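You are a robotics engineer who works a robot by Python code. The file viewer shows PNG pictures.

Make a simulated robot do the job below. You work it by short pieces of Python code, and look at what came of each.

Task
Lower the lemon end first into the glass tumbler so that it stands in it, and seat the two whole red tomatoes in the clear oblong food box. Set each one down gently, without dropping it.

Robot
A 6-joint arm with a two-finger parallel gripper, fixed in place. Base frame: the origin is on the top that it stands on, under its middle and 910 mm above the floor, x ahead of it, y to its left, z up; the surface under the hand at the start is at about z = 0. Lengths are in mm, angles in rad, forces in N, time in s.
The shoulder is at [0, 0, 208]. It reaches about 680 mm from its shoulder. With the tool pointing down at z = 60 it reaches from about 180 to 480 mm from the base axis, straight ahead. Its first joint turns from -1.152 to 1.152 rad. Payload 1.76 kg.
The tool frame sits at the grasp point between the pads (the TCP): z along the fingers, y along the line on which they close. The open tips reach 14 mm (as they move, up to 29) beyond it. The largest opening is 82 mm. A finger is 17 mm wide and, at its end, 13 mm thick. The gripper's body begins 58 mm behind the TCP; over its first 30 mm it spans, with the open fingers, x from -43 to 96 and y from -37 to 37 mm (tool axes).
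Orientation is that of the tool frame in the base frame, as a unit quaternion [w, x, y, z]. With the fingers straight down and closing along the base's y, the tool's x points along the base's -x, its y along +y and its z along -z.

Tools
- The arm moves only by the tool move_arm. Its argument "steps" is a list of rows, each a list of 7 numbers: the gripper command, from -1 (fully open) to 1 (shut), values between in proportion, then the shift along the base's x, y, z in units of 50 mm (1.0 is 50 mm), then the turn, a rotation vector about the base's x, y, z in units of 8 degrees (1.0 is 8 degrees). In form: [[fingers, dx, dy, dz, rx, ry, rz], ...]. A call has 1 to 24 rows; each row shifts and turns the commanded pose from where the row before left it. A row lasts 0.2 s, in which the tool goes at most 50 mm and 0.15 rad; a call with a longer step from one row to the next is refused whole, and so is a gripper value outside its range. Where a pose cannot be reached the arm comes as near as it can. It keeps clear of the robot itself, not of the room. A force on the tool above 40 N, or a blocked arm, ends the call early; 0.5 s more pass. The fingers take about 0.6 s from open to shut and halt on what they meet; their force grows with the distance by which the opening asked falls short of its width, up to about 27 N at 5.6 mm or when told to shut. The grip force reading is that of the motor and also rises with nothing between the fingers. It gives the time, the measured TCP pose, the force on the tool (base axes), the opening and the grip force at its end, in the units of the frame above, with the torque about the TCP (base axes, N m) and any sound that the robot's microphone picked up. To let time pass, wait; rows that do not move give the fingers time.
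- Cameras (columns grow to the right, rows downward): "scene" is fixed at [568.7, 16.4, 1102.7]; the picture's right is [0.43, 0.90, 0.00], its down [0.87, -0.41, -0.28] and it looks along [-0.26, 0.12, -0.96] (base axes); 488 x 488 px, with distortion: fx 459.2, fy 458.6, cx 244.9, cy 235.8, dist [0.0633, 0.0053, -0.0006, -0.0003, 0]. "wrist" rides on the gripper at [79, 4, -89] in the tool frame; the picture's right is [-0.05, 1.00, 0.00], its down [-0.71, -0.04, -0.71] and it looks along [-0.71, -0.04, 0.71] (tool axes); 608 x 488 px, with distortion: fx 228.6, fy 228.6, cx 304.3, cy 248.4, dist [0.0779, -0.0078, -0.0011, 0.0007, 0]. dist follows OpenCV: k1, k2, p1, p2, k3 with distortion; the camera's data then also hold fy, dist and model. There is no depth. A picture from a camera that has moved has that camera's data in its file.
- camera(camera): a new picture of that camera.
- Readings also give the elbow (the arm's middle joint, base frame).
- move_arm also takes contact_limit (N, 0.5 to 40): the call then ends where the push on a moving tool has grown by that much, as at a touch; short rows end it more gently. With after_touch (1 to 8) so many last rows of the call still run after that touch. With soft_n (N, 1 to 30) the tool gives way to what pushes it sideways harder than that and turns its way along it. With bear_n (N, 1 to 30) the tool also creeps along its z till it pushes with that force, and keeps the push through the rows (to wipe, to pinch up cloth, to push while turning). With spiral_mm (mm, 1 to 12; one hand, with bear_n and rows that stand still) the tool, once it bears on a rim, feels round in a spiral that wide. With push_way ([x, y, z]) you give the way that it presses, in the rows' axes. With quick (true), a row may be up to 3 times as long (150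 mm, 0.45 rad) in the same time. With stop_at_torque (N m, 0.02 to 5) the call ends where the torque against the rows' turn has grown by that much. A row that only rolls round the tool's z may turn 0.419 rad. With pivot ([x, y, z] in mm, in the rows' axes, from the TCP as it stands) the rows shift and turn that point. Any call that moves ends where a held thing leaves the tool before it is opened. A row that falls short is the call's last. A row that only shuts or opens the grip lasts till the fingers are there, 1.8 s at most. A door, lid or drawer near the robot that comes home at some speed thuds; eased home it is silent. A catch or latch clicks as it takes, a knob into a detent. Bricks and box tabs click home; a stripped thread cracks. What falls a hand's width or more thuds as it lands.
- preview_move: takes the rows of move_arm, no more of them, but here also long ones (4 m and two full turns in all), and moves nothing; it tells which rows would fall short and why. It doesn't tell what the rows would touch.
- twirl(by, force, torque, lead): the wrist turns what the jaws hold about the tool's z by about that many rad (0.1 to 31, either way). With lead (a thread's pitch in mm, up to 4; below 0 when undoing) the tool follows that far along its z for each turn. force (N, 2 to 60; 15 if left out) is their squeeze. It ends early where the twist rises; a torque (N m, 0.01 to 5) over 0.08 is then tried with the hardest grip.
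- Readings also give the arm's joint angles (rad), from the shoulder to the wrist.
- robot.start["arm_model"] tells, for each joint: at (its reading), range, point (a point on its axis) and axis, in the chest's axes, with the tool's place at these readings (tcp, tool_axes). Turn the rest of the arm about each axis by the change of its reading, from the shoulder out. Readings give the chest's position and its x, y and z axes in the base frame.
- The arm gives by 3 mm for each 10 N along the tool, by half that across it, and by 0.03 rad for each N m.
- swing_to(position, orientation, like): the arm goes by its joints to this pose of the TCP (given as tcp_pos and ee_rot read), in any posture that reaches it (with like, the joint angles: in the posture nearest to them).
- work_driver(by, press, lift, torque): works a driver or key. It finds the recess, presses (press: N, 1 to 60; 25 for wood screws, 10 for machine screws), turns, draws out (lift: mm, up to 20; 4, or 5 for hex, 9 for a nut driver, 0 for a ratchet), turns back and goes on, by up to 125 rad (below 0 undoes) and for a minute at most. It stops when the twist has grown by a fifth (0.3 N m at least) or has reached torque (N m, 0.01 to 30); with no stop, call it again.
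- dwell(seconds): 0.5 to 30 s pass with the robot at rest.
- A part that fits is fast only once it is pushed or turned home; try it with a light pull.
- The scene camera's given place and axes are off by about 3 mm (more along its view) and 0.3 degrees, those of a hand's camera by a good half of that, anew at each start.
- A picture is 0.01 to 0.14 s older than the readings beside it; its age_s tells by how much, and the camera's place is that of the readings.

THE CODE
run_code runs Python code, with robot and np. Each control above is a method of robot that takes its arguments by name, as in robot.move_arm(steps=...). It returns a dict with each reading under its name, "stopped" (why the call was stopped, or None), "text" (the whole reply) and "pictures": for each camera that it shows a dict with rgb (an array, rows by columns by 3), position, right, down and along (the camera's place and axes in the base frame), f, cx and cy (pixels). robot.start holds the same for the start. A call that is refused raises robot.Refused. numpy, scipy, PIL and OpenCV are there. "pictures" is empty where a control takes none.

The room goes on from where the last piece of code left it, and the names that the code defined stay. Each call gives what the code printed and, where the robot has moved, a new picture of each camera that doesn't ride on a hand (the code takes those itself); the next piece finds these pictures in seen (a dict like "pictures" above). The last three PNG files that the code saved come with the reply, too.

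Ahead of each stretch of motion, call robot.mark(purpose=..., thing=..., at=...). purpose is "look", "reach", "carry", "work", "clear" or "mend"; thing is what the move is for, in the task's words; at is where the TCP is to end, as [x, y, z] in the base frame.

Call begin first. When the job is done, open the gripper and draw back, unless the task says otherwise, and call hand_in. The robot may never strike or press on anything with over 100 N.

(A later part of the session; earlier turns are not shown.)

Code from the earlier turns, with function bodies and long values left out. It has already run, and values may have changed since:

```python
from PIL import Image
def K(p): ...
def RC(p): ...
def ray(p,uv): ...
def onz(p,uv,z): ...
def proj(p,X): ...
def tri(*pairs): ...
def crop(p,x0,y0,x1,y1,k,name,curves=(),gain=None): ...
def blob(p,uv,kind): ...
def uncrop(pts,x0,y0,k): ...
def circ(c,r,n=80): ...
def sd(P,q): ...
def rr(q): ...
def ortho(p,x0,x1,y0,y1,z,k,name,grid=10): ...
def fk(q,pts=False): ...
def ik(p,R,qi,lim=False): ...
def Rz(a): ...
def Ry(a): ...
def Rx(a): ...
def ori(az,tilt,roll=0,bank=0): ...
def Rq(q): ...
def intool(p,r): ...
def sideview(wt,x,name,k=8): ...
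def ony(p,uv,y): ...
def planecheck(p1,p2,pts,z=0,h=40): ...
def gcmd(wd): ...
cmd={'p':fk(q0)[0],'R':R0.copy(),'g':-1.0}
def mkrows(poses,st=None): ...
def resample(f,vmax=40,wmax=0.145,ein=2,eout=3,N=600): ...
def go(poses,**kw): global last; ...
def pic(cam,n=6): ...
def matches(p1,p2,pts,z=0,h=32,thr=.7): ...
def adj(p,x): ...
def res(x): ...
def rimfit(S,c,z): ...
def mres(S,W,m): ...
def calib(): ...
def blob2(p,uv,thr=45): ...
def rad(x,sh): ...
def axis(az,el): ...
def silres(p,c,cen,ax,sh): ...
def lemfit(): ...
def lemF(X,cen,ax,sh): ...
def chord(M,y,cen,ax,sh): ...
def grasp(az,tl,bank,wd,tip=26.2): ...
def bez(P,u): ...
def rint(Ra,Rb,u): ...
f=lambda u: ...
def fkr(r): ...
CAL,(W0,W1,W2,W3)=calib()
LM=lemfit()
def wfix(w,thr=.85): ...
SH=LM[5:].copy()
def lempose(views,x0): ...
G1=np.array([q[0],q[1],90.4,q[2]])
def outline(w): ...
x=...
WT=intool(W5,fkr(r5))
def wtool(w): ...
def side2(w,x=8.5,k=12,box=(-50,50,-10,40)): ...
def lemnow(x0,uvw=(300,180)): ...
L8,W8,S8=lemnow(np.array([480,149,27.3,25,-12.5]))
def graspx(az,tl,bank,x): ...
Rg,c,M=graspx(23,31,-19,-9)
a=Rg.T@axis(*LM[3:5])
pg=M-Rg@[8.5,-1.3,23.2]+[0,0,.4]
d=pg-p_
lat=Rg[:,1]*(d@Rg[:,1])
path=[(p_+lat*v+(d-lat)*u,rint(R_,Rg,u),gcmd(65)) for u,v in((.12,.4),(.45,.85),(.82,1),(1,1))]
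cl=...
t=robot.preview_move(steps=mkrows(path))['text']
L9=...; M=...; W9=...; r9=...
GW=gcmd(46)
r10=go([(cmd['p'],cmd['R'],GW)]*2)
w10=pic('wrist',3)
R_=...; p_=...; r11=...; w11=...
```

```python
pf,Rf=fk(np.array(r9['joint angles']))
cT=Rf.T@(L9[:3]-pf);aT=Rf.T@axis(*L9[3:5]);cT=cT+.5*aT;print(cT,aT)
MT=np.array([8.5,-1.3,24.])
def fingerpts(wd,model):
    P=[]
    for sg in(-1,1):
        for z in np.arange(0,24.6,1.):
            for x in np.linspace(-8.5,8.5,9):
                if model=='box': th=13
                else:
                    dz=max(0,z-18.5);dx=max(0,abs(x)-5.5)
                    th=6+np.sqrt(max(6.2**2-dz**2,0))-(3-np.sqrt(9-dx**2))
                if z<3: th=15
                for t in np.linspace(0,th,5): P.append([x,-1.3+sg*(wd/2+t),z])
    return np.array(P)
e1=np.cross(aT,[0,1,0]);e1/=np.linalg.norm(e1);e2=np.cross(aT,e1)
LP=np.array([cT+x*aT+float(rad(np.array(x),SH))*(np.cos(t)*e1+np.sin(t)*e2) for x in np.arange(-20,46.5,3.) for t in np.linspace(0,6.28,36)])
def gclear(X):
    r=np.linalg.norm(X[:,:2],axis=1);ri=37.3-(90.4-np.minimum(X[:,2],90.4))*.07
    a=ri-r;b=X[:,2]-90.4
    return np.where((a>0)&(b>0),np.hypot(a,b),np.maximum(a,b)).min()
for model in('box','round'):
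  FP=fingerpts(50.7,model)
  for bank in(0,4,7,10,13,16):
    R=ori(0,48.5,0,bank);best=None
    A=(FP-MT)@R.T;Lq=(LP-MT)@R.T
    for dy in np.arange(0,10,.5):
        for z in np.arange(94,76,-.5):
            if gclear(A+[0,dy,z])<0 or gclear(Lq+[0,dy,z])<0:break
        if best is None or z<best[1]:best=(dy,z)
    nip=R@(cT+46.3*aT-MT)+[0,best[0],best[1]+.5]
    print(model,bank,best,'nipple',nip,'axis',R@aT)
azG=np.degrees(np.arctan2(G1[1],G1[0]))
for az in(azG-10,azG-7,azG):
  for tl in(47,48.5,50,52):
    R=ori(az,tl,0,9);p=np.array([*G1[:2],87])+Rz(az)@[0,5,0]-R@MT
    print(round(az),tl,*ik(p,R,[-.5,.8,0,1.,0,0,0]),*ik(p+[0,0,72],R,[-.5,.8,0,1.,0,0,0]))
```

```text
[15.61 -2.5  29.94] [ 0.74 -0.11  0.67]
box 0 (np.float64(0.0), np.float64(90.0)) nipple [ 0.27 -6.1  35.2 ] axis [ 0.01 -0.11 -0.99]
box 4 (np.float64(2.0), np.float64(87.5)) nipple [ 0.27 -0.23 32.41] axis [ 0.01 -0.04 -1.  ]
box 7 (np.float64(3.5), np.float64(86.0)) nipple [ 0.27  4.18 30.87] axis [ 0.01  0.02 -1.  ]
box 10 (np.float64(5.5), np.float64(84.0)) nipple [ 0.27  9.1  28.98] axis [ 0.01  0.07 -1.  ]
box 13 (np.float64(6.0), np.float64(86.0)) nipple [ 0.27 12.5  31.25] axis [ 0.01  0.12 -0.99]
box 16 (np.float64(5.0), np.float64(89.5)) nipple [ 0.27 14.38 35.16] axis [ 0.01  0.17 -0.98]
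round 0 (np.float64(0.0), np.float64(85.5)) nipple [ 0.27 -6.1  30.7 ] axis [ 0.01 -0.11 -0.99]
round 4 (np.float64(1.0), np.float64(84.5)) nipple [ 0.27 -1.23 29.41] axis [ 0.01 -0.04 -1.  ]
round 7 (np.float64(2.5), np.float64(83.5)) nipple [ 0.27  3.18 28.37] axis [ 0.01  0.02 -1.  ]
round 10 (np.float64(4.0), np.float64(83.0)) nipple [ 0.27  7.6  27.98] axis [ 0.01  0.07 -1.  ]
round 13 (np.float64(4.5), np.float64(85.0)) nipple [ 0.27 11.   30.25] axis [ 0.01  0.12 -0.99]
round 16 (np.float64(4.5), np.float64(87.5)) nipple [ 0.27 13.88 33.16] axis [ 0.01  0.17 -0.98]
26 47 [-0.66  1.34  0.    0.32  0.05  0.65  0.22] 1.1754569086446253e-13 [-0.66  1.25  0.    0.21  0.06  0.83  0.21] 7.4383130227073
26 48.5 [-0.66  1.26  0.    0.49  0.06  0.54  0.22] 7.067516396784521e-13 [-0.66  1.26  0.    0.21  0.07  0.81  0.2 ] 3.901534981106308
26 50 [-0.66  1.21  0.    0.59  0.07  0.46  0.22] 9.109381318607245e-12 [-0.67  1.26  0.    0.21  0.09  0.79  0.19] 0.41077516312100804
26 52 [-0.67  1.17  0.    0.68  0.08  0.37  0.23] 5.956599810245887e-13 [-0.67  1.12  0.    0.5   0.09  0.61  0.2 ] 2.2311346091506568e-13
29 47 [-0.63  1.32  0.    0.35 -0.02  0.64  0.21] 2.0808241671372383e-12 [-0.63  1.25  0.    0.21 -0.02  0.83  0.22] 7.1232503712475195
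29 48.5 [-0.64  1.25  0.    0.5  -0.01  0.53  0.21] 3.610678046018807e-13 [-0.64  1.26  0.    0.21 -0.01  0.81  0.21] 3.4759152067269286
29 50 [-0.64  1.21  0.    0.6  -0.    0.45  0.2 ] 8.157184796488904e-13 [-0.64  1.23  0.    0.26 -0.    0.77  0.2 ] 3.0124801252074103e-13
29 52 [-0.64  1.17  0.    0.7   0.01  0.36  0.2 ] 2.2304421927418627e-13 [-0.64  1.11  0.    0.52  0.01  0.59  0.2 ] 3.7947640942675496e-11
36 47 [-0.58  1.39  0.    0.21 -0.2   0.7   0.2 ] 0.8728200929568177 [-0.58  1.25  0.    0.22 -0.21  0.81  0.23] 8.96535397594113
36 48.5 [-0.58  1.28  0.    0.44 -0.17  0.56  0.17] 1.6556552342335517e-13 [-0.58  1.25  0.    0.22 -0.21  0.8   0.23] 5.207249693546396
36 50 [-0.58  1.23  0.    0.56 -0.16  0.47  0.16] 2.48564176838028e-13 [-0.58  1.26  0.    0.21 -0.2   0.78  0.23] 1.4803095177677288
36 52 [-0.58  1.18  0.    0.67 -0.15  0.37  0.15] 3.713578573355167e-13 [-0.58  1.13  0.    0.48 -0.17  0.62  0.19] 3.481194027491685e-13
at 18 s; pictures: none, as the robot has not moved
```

```python
AZ=29.5
Rt=ori(AZ,52,0,8);Mt=np.array([*G1[:2],160.])+Rz(AZ)@[-1.5,1,0];pt=Mt-Rt@MT
qa,_=ik(cmd['p'],cmd['R'],r11['joint angles']);qb,e=ik(pt,Rt,[-.5,.8,0,1.,0,0,0]);print(qa,qb,e)
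Ma=cmd['p']+cmd['R']@MT
def f(u):
    R=fk(qa+(qb-qa)*u)[1];M=bez([Ma,Ma+[-5,25,65],Mt+[-35,-95,8],Mt],u)
    return M-R@MT,R,GW
path=resample(f,vmax=25,wmax=.147,ein=2,eout=2)
q=qa
for p,R,g in path:
    q,e=ik(p,R,q);X=p+LP@R.T
    dr=np.maximum(np.linalg.norm(X[:,:2]-G1[:2],axis=1)-40,0);dz=np.maximum(X[:,2]-91,0)
    print(p,q,round(e,1),R@aT,round(X[:,2].min()),round(np.hypot(dr,dz).min()),p+R@[96,0,-80])
print(len(path),robot.preview_move(steps=mkrows(path))['text'])
```

```text
[-0.49  0.72  0.    1.59  0.34  0.27  2.95] [-0.64  1.08  0.    0.56  0.02  0.58  0.18] 3.186755340164777e-13
[448.29 147.85  63.15] [-0.48  0.71  0.    1.6   0.33  0.27  2.9 ] 0.0 [ 0.87  0.45 -0.22] 16 150 [468.74 202.38 173.71]
[448.29 149.84  69.7 ] [-0.48  0.68  0.    1.61  0.31  0.27  2.8 ] 0.0 [ 0.82  0.51 -0.24] 22 146 [463.53 210.24 178.03]
[448.61 153.83  79.4 ] [-0.47  0.65  0.    1.62  0.29  0.27  2.66] 0.0 [ 0.76  0.6  -0.27] 31 139 [454.87 222.07 183.9 ]
[449.31 158.98  88.91] [-0.47  0.63  0.    1.62  0.27  0.28  2.52] 0.0 [ 0.68  0.67 -0.3 ] 40 131 [445.39 233.7  189.  ]
[450.34 165.22  98.18] [-0.47  0.61  0.    1.61  0.24  0.29  2.38] 0.0 [ 0.6   0.73 -0.33] 48 121 [435.31 244.89 193.27]
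[451.7  172.47 107.18] [-0.47  0.6   0.    1.6   0.22  0.29  2.25] 0.0 [ 0.51  0.78 -0.37] 56 111 [424.85 255.45 196.68]
[453.35 180.68 115.87] [-0.48  0.59  0.    1.58  0.21  0.3   2.11] 0.0 [ 0.42  0.81 -0.41] 64 101 [414.27 265.2  199.21]
[455.27 189.77 124.21] [-0.48  0.58  0.    1.56  0.19  0.32  1.98] 0.0 [ 0.33  0.82 -0.46] 71 91 [403.83 274.01 200.85]
[457.44 199.67 132.16] [-0.49  0.58  0.    1.53  0.17  0.33  1.85] 0.0 [ 0.25  0.83 -0.5 ] 78 82 [393.81 281.81 201.59]
[459.82 210.31 139.68] [-0.5   0.59  0.    1.49  0.16  0.34  1.72] 0.0 [ 0.16  0.82 -0.55] 84 73 [384.46 288.55 201.46]
[462.39 221.62 146.73] [-0.51  0.6   0.    1.45  0.14  0.35  1.59] 0.0 [ 0.09  0.79 -0.6 ] 89 64 [376.03 294.21 200.49]
[465.13 233.52 153.27] [-0.52  0.61  0.    1.41  0.13  0.37  1.46] 0.0 [ 0.02  0.76 -0.65] 94 55 [368.77 298.82 198.72]
[468.03 245.93 159.25] [-0.53  0.63  0.    1.36  0.12  0.38  1.33] 0.0 [-0.03  0.71 -0.71] 99 48 [362.88 302.43 196.22]
[471.06 258.77 164.65] [-0.55  0.66  0.    1.31  0.1   0.39  1.2 ] 0.0 [-0.08  0.65 -0.76] 102 40 [358.55 305.14 193.06]
[474.22 271.98 169.4 ] [-0.56  0.69  0.    1.25  0.09  0.41  1.07] 0.0 [-0.11  0.59 -0.8 ] 104 32 [355.95 307.06 189.32]
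[477.5  285.46 173.48] [-0.57  0.72  0.    1.18  0.08  0.42  0.95] 0.0 [-0.13  0.51 -0.85] 105 25 [355.2  308.33 185.11]
[480.89 299.15 176.84] [-0.59  0.76  0.    1.11  0.07  0.44  0.82] 0.0 [-0.13  0.44 -0.89] 106 19 [356.38 309.08 180.51]
[484.39 312.96 179.44] [-0.6   0.8   0.    1.03  0.06  0.46  0.69] 0.0 [-0.12  0.36 -0.92] 107 16 [359.54 309.5  175.63]
[488.01 326.83 181.24] [-0.61  0.86  0.    0.94  0.05  0.48  0.56] 0.0 [-0.1   0.28 -0.95] 107 16 [364.68 309.73 170.57]
[491.75 340.67 182.2 ] [-0.62  0.92  0.    0.84  0.04  0.5   0.43] 0.0 [-0.06  0.21 -0.98] 106 15 [371.78 309.96 165.44]
[495.62 354.41 182.28] [-0.63  0.99  0.    0.72  0.03  0.53  0.31] 0.0 [-0.01  0.13 -0.99] 106 15 [380.77 310.34 160.32]
[498.29 363.48 181.83] [-0.64  1.05  0.    0.62  0.02  0.56  0.22] 0.0 [ 0.03  0.09 -1.  ] 105 14 [387.75 310.76 156.96]
[499.65 367.99 181.45] [-0.64  1.08  0.    0.56  0.02  0.58  0.18] 0.0 [ 0.05  0.06 -1.  ] 105 14 [391.53 311.04 155.31]
23 every row is in reach
at 18 s; pictures: scene
```

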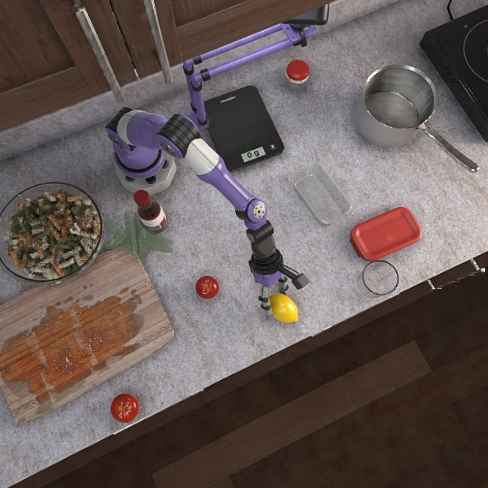

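```python
robot.mark(purpose='carry',thing='lemon',at=[500,371,108])
r12=go(path)
w12=pic('wrist',8);s12=pic('scene',8);print(outline(w11)[1],outline(w12)[1])
Image.fromarray(w12['rgb']).resize((1216,976),Image.LANCZOS).save('w.png');crop(s12,330,225,430,325,10,'a.png');
```

```text
time_s: 22.5
tcp_pos: [499.1, 366.6, 183.1]
ee_rot: [0.406, -0.201, 0.875, 0.171]
contact_force: [0.4, -0.7, -0.6]
moment: [0.0, 0.02, -0.02]
grip_width: 50.7
gripper_force: 16.3
joint angles: [-0.641, 1.086, 0.0, 0.557, 0.017, 0.585, 0.175]
elbow: [171.9, 128.2, 292.4]
joints allow a turn about the tool's z of: [2.793, -3.142]
chest position: [0.4, 0.3, 207.4]
chest axes: [[1.0, 0.0, 0.0], [0.0, 1.0, 0.0], [0.0, 0.0, 1.0]]
cmd [499.65 367.99 181.45] fk [499.54 368.06 180.79] rot err [-0.23  0.03  0.2 ]
[252.12 353.12  89.88 244.62] [252.38 352.88  89.62 244.88]
at 23 s; pictures: scene, w.png, a.png
```

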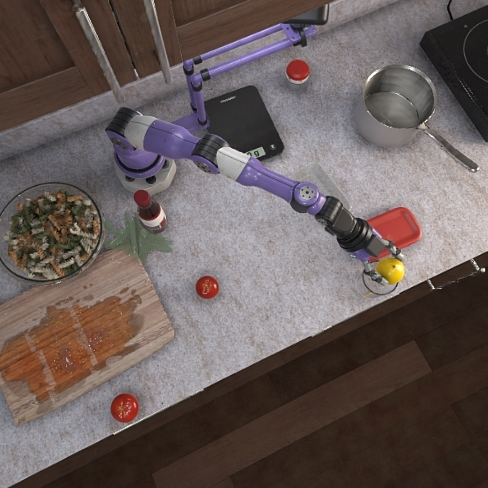

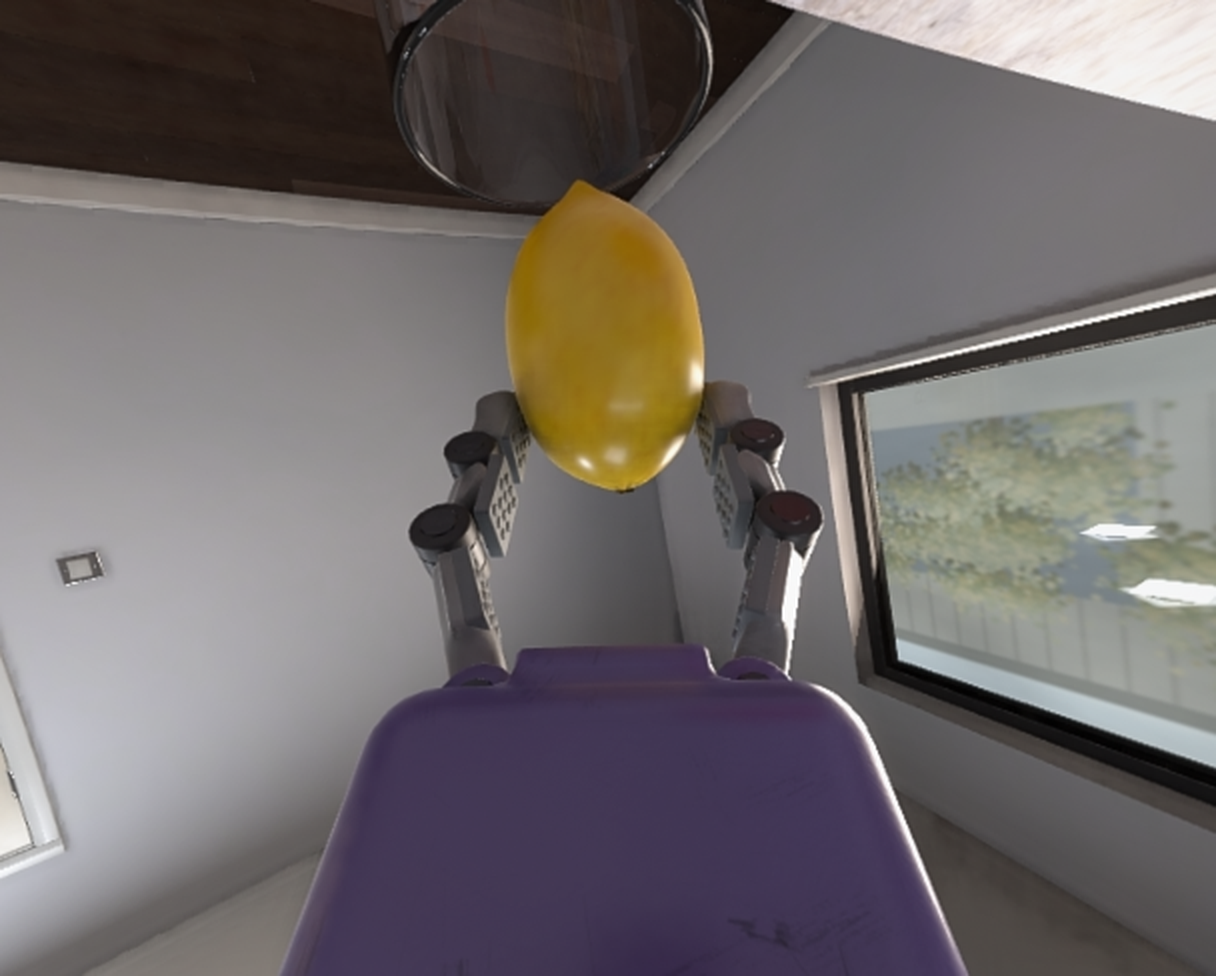

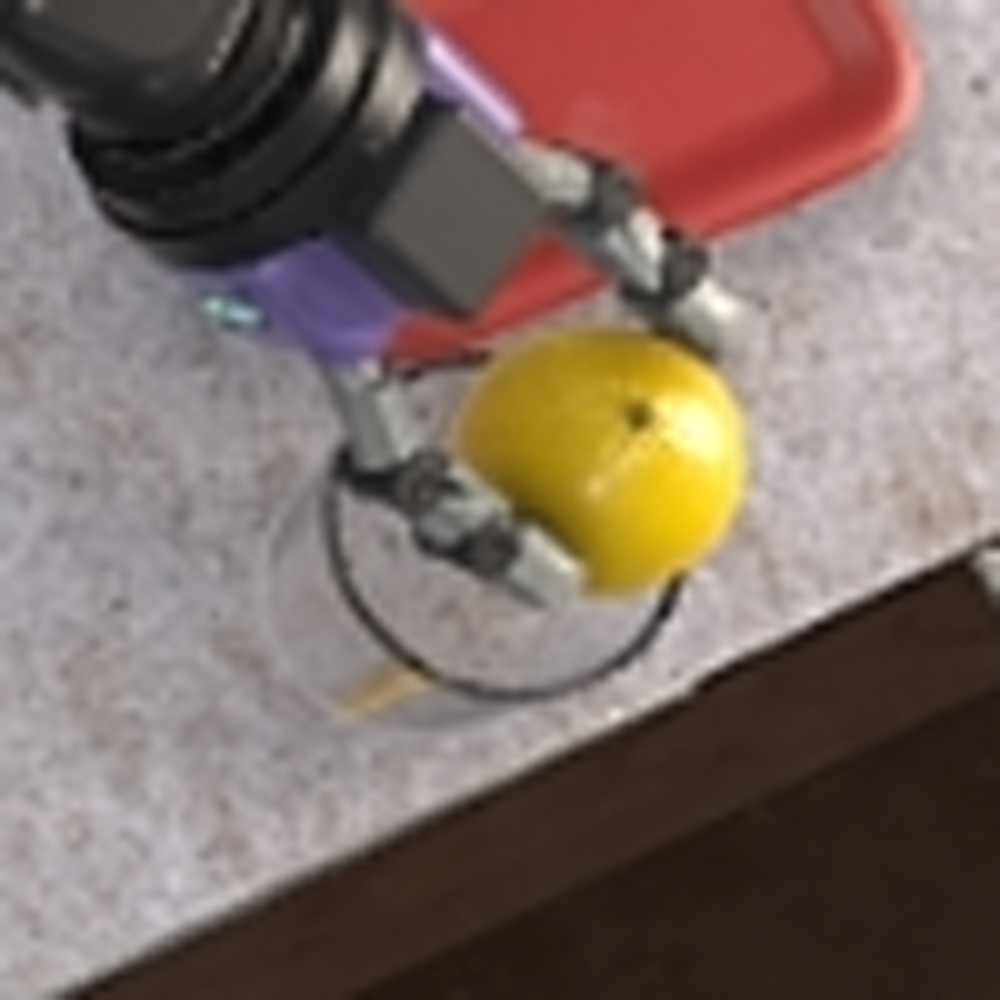

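```python
def wworld(w,p,R):
    o=dict(w);o['position']=p+R@WT['position']
    for k in('right','down','along'):o[k]=R@WT[k]
    return o
pf,Rf=fk(np.array(r12['joint angles']));W12=wworld(w12,pf,Rf);S12=adj(s12,CAL[:6])
print(W12['position'],adj(w12,CAL[6:12])['position'],W12['along'],adj(w12,CAL[6:12])['along'])
st=pf+Rf@(cT-39*aT);print('stem',st,onz(S12,uncrop([(638,412)],330,225,10),st[2]))
crop(W12,180,0,370,120,7,'a.png',[circ(G1,37.4,160),circ(G1,39.9,160)],gain=2.5);
crop(W12,180,0,370,120,7,'b.png',gain=2.5);
```

```text
[392.61 310.6  175.02] [392.26 311.49 173.99] [0.89 0.44 0.12] [0.89 0.44 0.12]
stem [509.01 374.04 188.87] [[509.11 376.84 188.87]]
at 23 s; pictures: a.png, b.png
```

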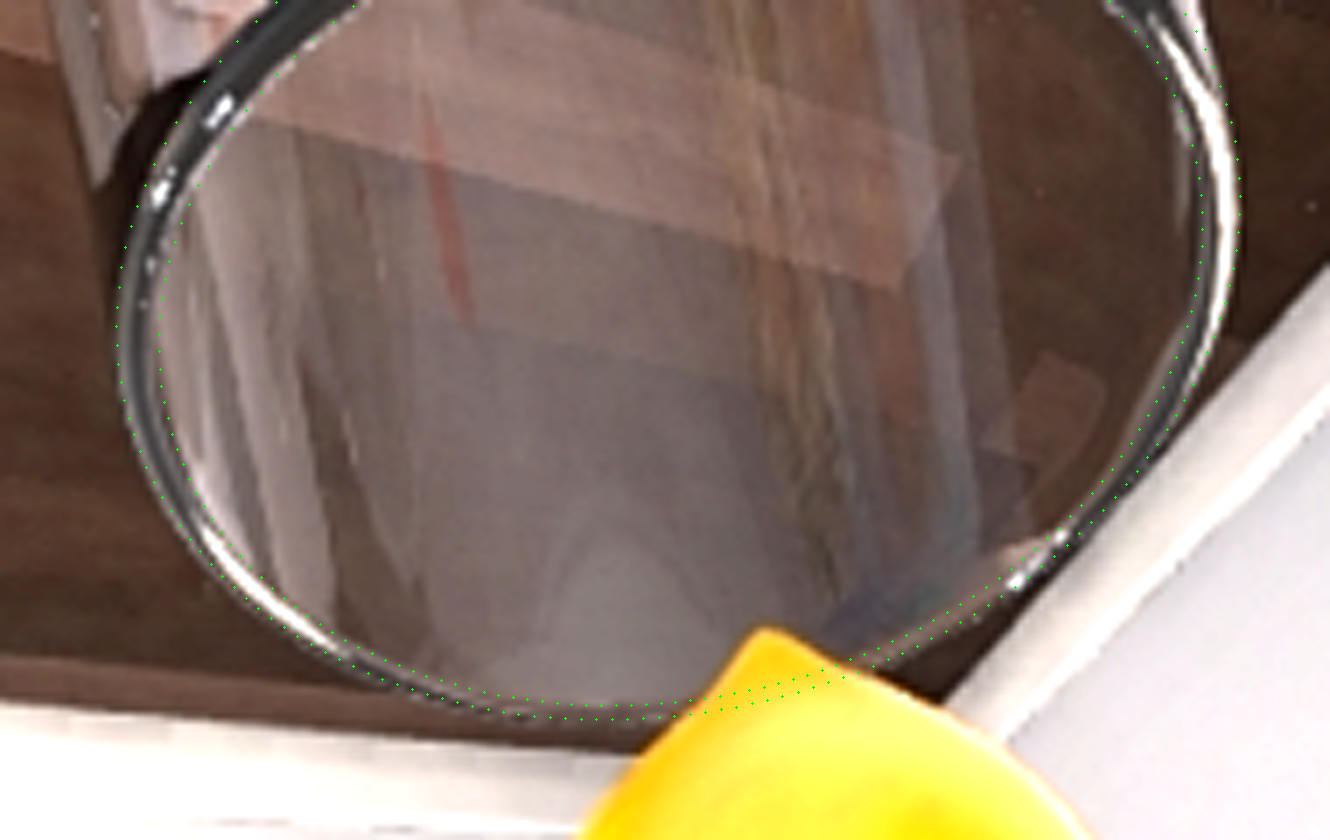

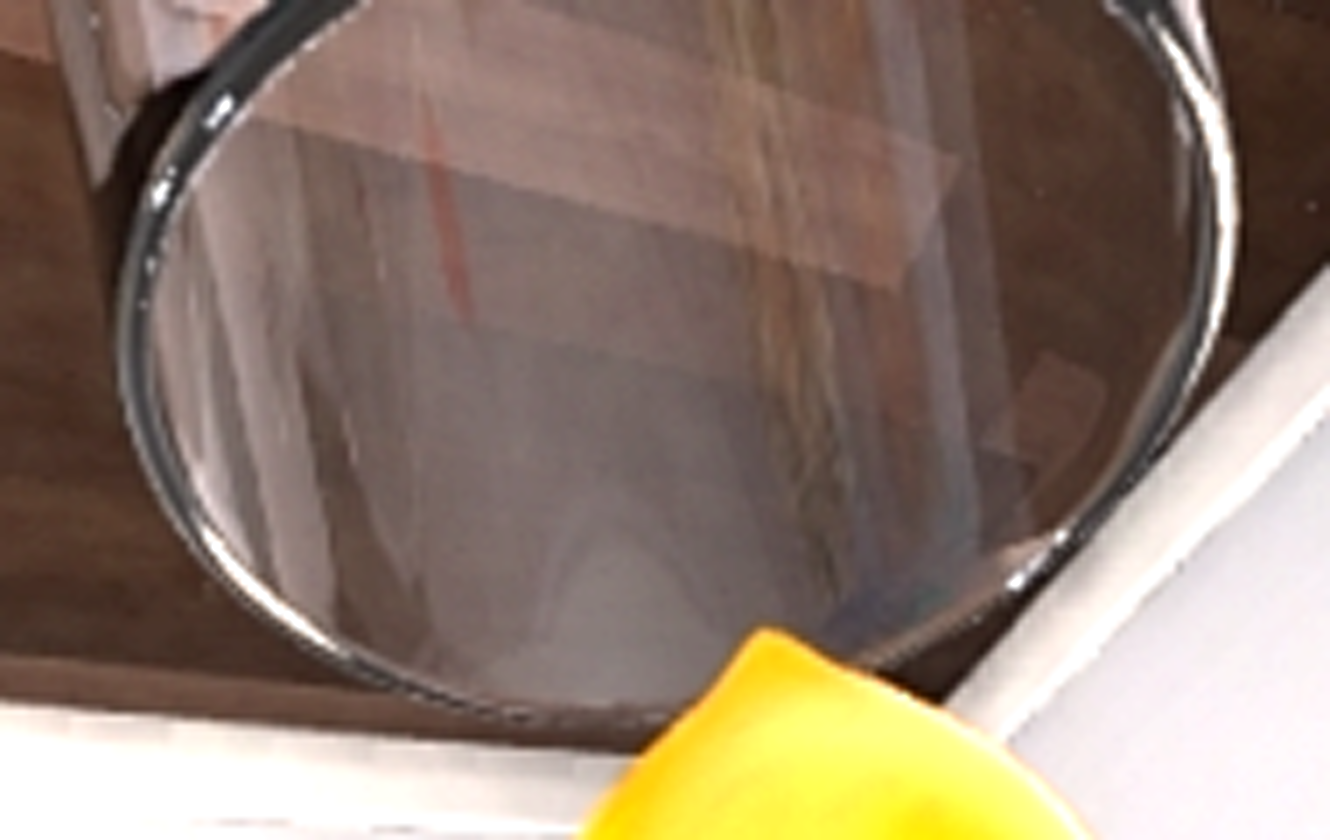

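```python
Rb=ori(AZ,49,0,8);Mb=np.array([*G1[:2],98.])+Rz(AZ)@[0,3.5,0]
Ma=cmd['p']+cmd['R']@MT;R_=cmd['R'].copy()
path=[(Ma+(Mb-Ma)*u-rint(R_,Rb,u)@MT,rint(R_,Rb,u),GW) for u in(.06,.18,.35,.52,.68,.81,.91,.97,1)]
t=robot.preview_move(steps=mkrows(path))['text'];print(t)
if t.startswith('every'):
    r13=go(path)
    w13=pic('wrist',8);s13=pic('scene',8)
    pf,Rf=fk(np.array(r13['joint angles']));W13=wworld(w13,pf,Rf);S13=adj(s13,CAL[:6])
    cv=[circ(G1,37.4,100),circ(G1,39.9,100),circ([*G1[:2],0],33.5),circ([*G1[:2],10],31.5)]
    Image.fromarray(crop(W13,190,0,410,260,5,None,cv,gain=1.5)[::-1,::-1]).save('a.png')
    Image.fromarray(crop(W13,190,0,410,260,5,None)[::-1,::-1]).save('b.png');crop(S13,330,225,430,325,10,'c.png',[circ(G1,38.6)]);
```

```text
every row is in reach
time_s: 24.5
tcp_pos: [500.7, 371.3, 120.5]
ee_rot: [0.385, -0.204, 0.885, 0.164]
contact_force: [-0.3, -0.1, -1.5]
moment: [-0.03, 0.04, -0.04]
grip_width: 50.7
gripper_force: 16.3
joint angles: [-0.639, 1.223, 0.0, 0.513, 0.005, 0.541, 0.18]
elbow: [179.8, 134.1, 261.3]
joints allow a turn about the tool's z of: [2.793, -3.142]
chest position: [0.4, 0.3, 207.4]
chest axes: [[1.0, 0.0, 0.0], [0.0, 1.0, 0.0], [0.0, 0.0, 1.0]]
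cmd [500.76 371.38 120.13] fk [501.34 371.02 119.86] rot err [-0.28 -0.2  -0.05]
at 25 s; pictures: scene, a.png, b.png, c.png
```

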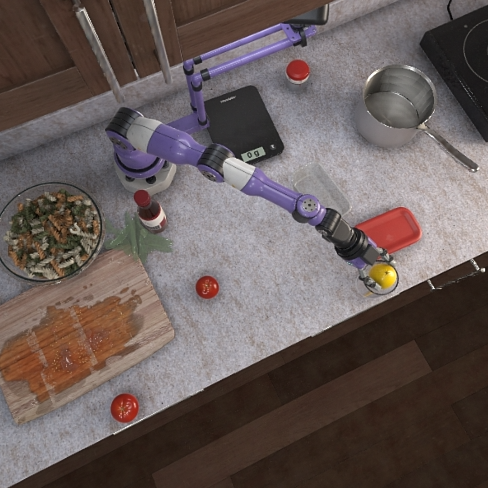

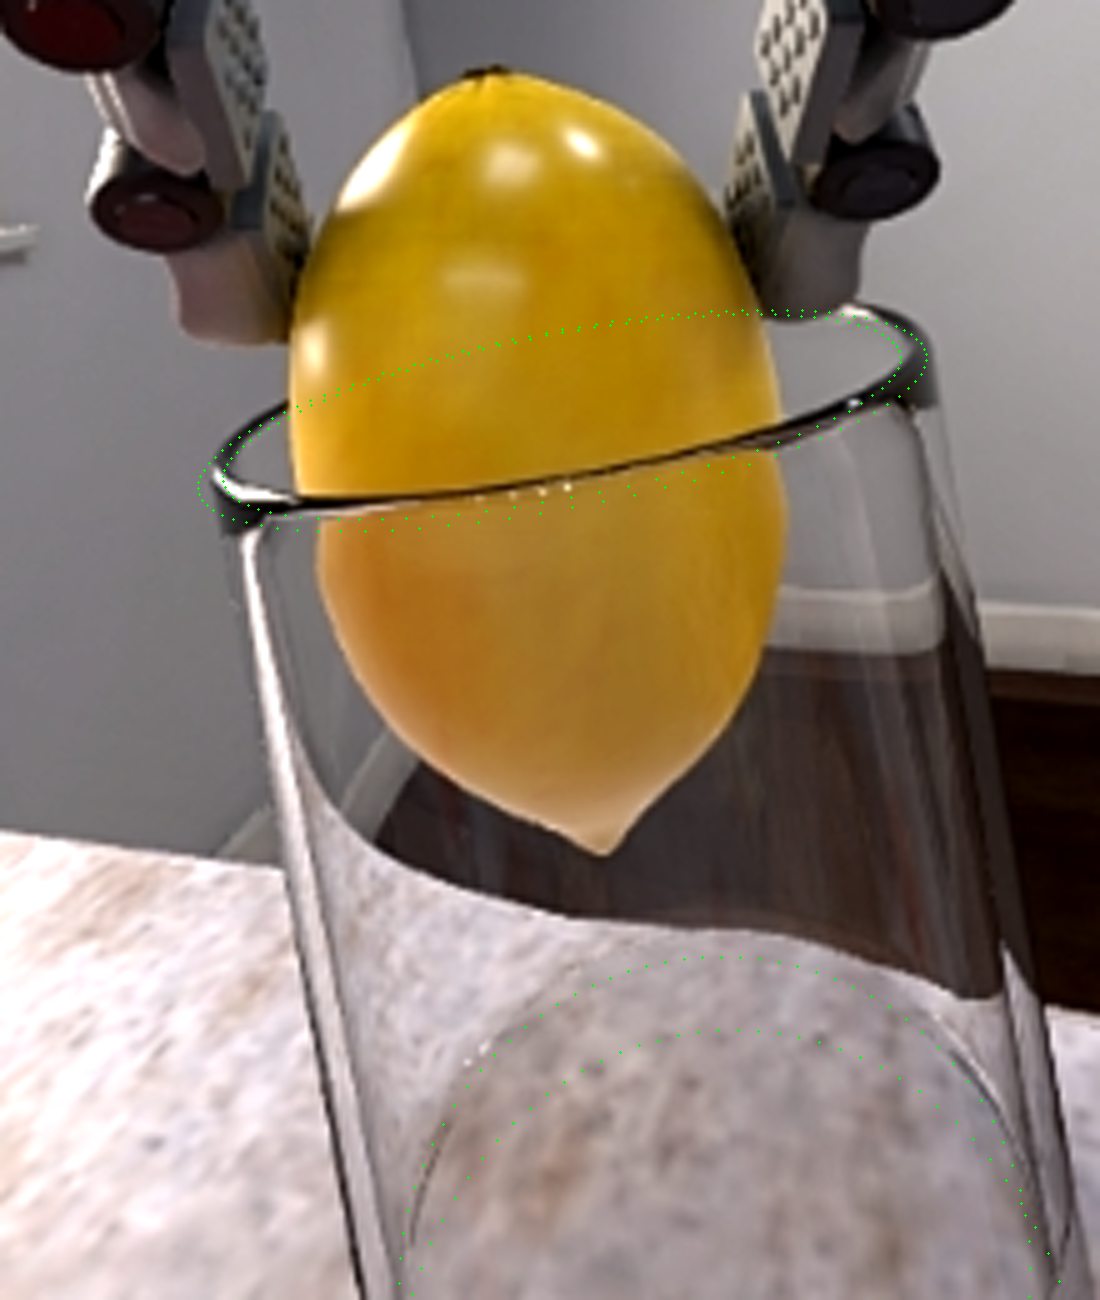

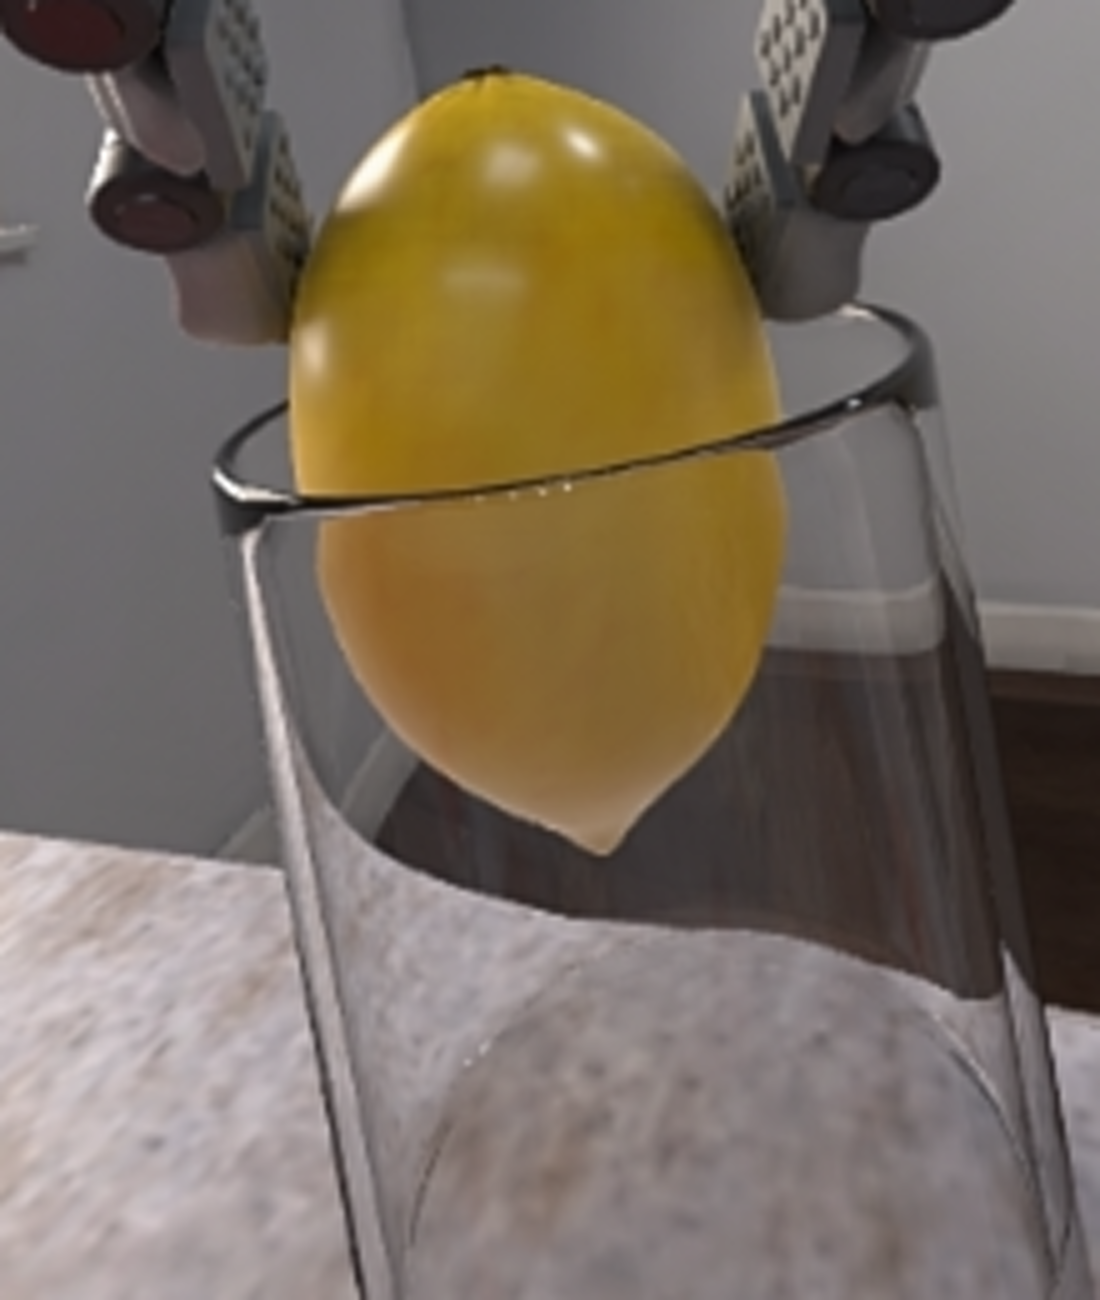

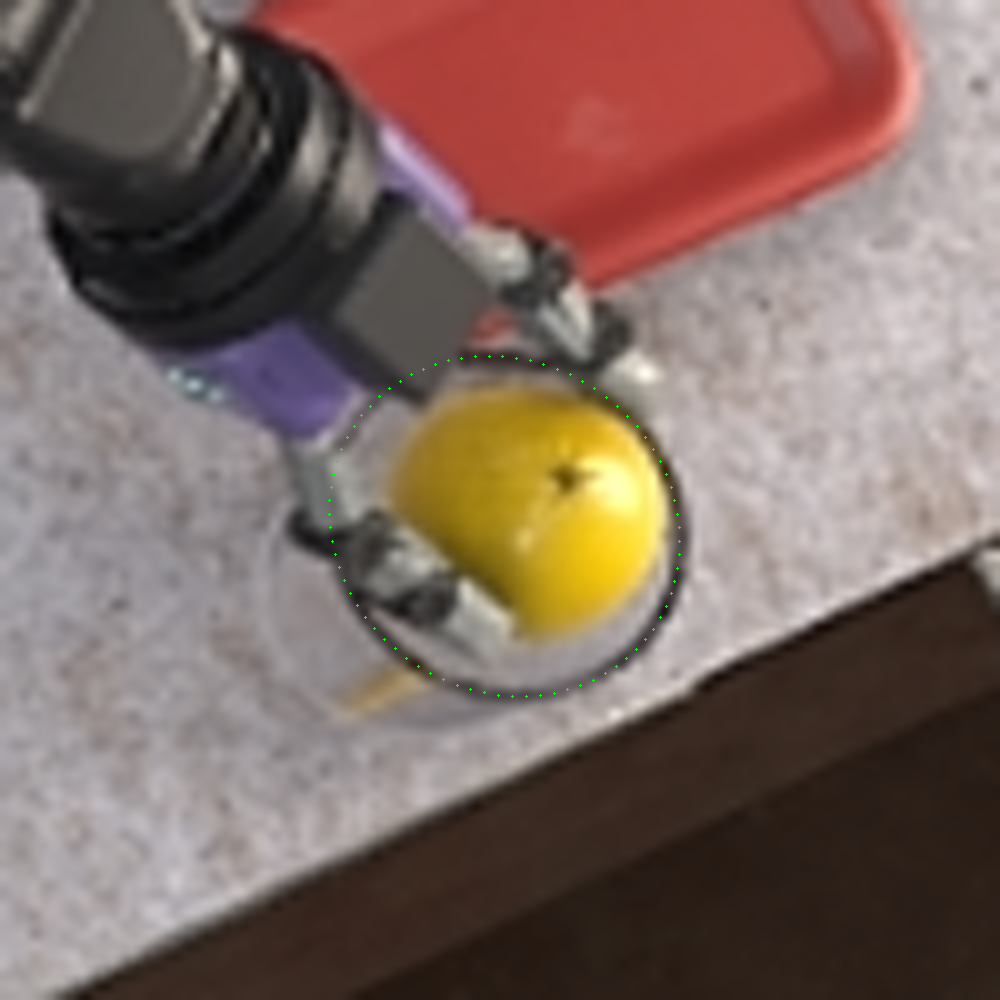

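```python
def unflip(pts): return uncrop([1099,1299]-np.array(pts,float),190,0,5)
rimpts=unflip([(285,405),(250,428),(218,472),(245,492),(300,498),(380,497),(460,491),(560,477),(660,457),(760,434),(830,411),(890,383),(920,350),(905,322),(865,307)])
def rimin(W,pts):
    def f(x):
        uv=proj(W,circ(x,38.6,1500));return np.sqrt(((pts[:,None]-uv)**2).sum(2).min(1))
    from scipy.optimize import minimize
    o=minimize(lambda x:(f(x)**2).sum(),G1[:3],method='Nelder-Mead',options={'initial_simplex':np.vstack([G1[:3],G1[:3]+np.eye(3)])});print(o.x,f(o.x));return o.x
Wc=wworld(w13,cmd['p'],cmd['R']);Gc=rimin(Wc,rimpts)
Mrel=Rz(-AZ)@(cmd['p']+cmd['R']@MT-Gc);print(Mrel)
for model in('box','round'):
  FP=fingerpts(50.7,model)
  for bank in(8,9,10,11,12):
   for dy in(4,5):
    R=ori(0,49,0,bank);A=(FP-MT)@R.T;Lq=(LP-MT)@R.T
    out=[]
    for X in(A[FP[:,1]<0],A[FP[:,1]>0],Lq):
        for z in np.arange(94,70,-.25):
            if gclear(X+[0,dy,z])<0:break
        out.append(z)
    print(model,bank,dy,np.array(out))
```

```text
[512.35 375.4   92.41] [0.22 0.51 0.74 0.53 0.45 0.95 0.94 0.9  0.77 0.16 0.67 1.19 0.57 0.95 0.78]
[0.47 4.   5.59]
box 8 4 [85.25 85.5  70.25]
box 8 5 [83.25 85.5  70.25]
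box 9 4 [86.   84.75 70.25]
box 9 5 [84.5  84.75 70.25]
box 10 4 [86.5  84.25 70.25]
box 10 5 [85.25 84.25 70.25]
box 11 4 [87.75 83.5  70.25]
box 11 5 [86.   83.5  70.25]
box 12 4 [88.5  83.   70.25]
box 12 5 [86.75 83.   70.25]
round 8 4 [81.5  84.   70.25]
round 8 5 [81.5  84.25 70.25]
round 9 4 [82.25 83.25 70.25]
round 9 5 [82.25 83.75 70.25]
round 10 4 [83.   82.75 70.25]
round 10 5 [83.   83.25 70.25]
round 11 4 [84.25 81.25 70.25]
round 11 5 [83.75 82.5  70.25]
round 12 4 [85.   80.75 70.25]
round 12 5 [84.5  82.   70.25]
at 25 s; pictures: none, as the robot has not moved
```

```python
Rb=ori(AZ,49,0,9.5);Ma=cmd['p']+cmd['R']@MT;R_=cmd['R'].copy()
dzs=np.cumsum([1.8,2.2,2,1.5,1,.8,.7,.6,.6,.6,.5,.5])
path=[]
for dz in dzs:
    u=min(1,dz/6);R=rint(R_,Rb,u);path.append((Ma+Rz(AZ)@[0,.7*u,-dz]-R@MT,R,GW))
t=robot.preview_move(steps=mkrows(path))['text'];print(t)
if t.startswith('every'):
    r14=go(path,contact_limit=2.0)
    w14=pic('wrist',6);s14=pic('scene',6);S14=adj(s14,CAL[:6])
    Image.fromarray(crop(w14,190,0,410,260,5,None)[::-1,::-1]).save('b.png');crop(S14,330,225,430,325,10,'c.png',[circ(G1,38.6)]);
```

```text
every row is in reach
time_s: 27.4
tcp_pos: [500.6, 370.8, 109.2]
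ee_rot: [0.381, -0.199, 0.885, 0.177]
contact_force: [-0.2, 0.9, -0.2]
moment: [0.01, 0.0, -0.03]
grip_width: 50.7
gripper_force: 16.1
joint angles: [-0.63, 1.232, 0.0, 0.541, -0.024, 0.501, 0.208]
elbow: [183.5, 132.8, 260.9]
joints allow a turn about the tool's z of: [2.793, -3.142]
chest position: [0.4, 0.3, 207.4]
chest axes: [[1.0, 0.0, 0.0], [0.0, 1.0, 0.0], [0.0, 0.0, 1.0]]
stopped in row 12: the force on the tool changed by as much as was asked; the commanded pose now lies on the row's line, as far along as the tool got
cmd [500.6 370.8 109.2] fk [500.89 371.69 109.05] rot err [0. 0. 0.]
at 27 s; pictures: scene, b.png, c.png
```

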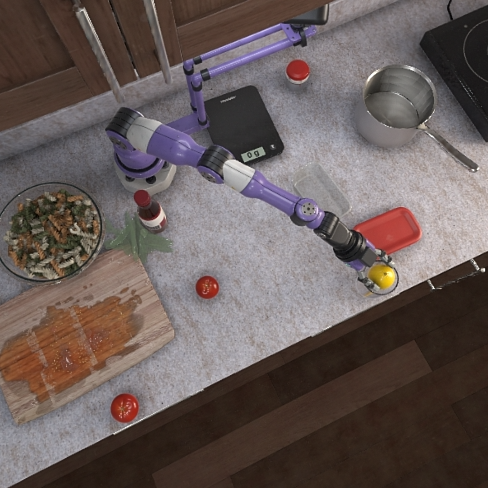

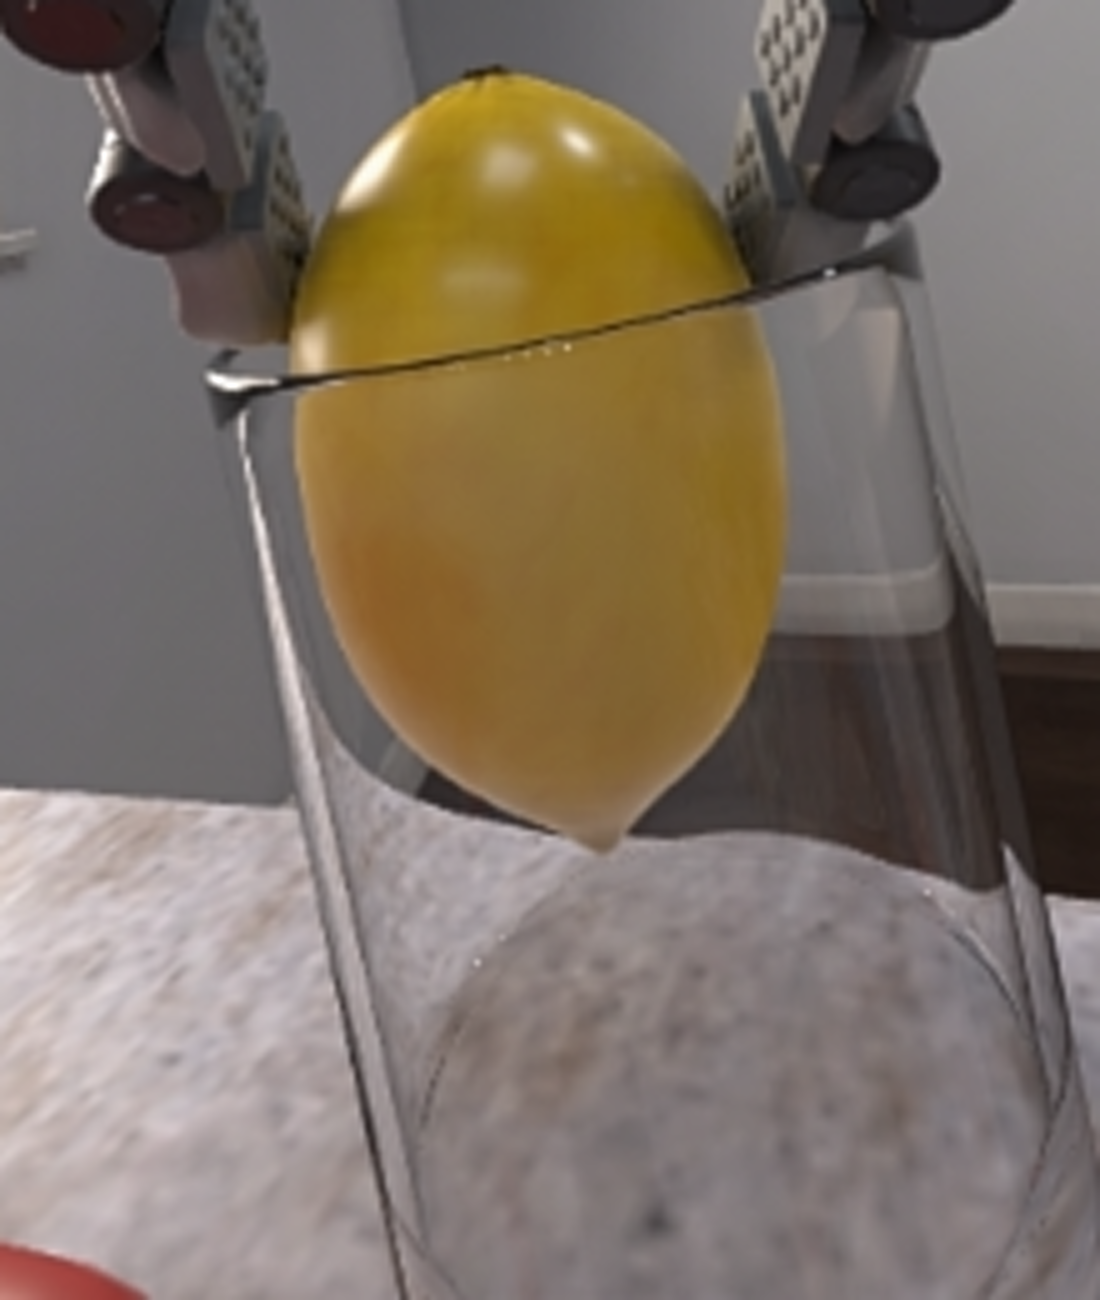

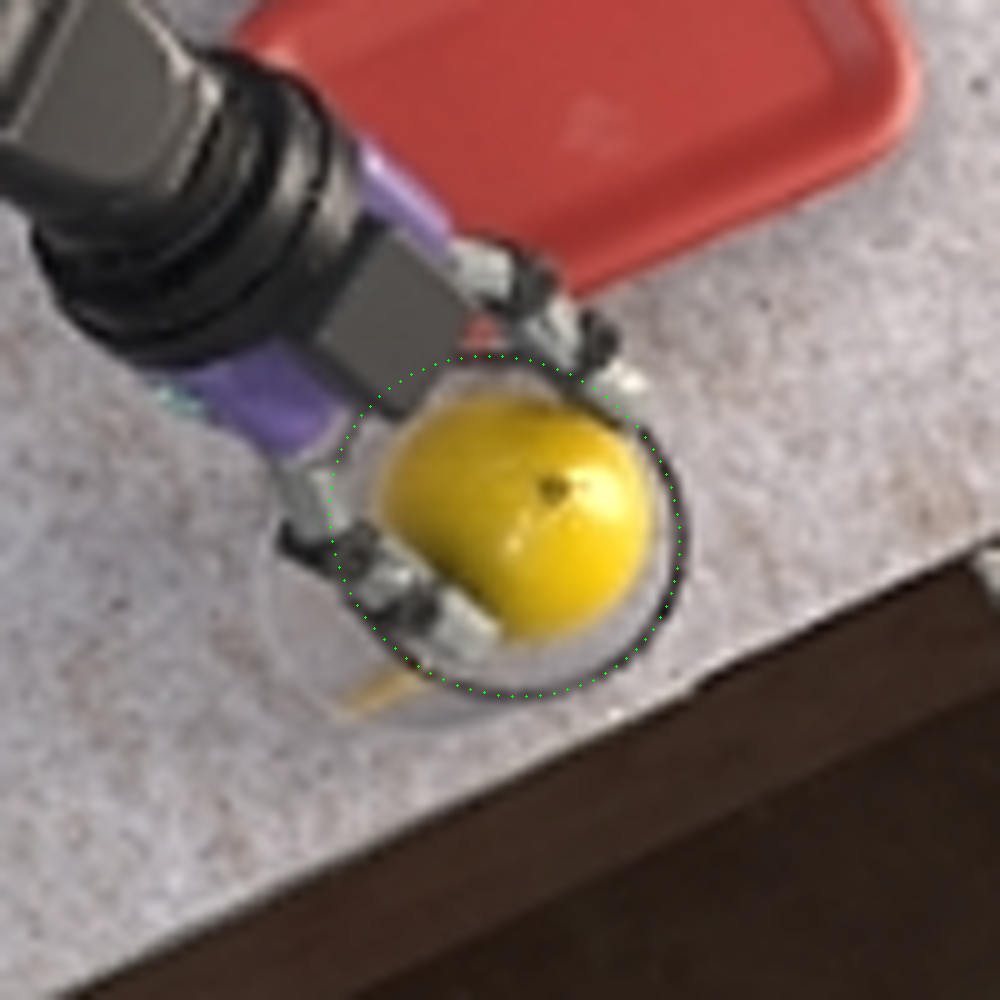

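```python
cmd['p']=(cmd['p']+fk(np.array(r14['joint angles']))[0])/2;cmd['R']=Rb.copy()
p_=cmd['p'].copy();d=Rz(AZ)@[0,1.4,-.9]
r15=go([(p_+d*.5,Rb,gcmd(53.3)),(p_+d,Rb,gcmd(53.3)),(p_+d,Rb,gcmd(53.3)),(p_+d,Rb,gcmd(53.3))])
w15=pic('wrist',4);s15=pic('scene',4);S15=adj(s15,CAL[:6])
Image.fromarray(crop(w15,190,0,410,260,5,None)[::-1,::-1]).save('b.png');crop(S15,330,225,430,325,10,'c.png',[circ(G1,38.6)]);
```

```text
time_s: 28.3
tcp_pos: [499.5, 372.2, 109.2]
ee_rot: [0.382, -0.2, 0.885, 0.177]
contact_force: [0.5, -0.1, 1.9]
mean force: [0.71, 0.26, 2.01]
moment: [-0.04, -0.09, 0.01]
grip_width: 53.2
gripper_force: 0.2
joint angles: [-0.634, 1.237, 0.0, 0.532, -0.019, 0.503, 0.206]
elbow: [184.7, 134.9, 260.3]
joints allow a turn about the tool's z of: [2.793, -3.142]
chest position: [0.4, 0.3, 207.4]
chest axes: [[1.0, 0.0, 0.0], [0.0, 1.0, 0.0], [0.0, 0.0, 1.0]]
cmd [500.06 372.47 108.22] fk [500.58 373.17 109.21] rot err [-0.16 -0.26  0.17]
at 28 s; pictures: scene, b.png, c.png
```

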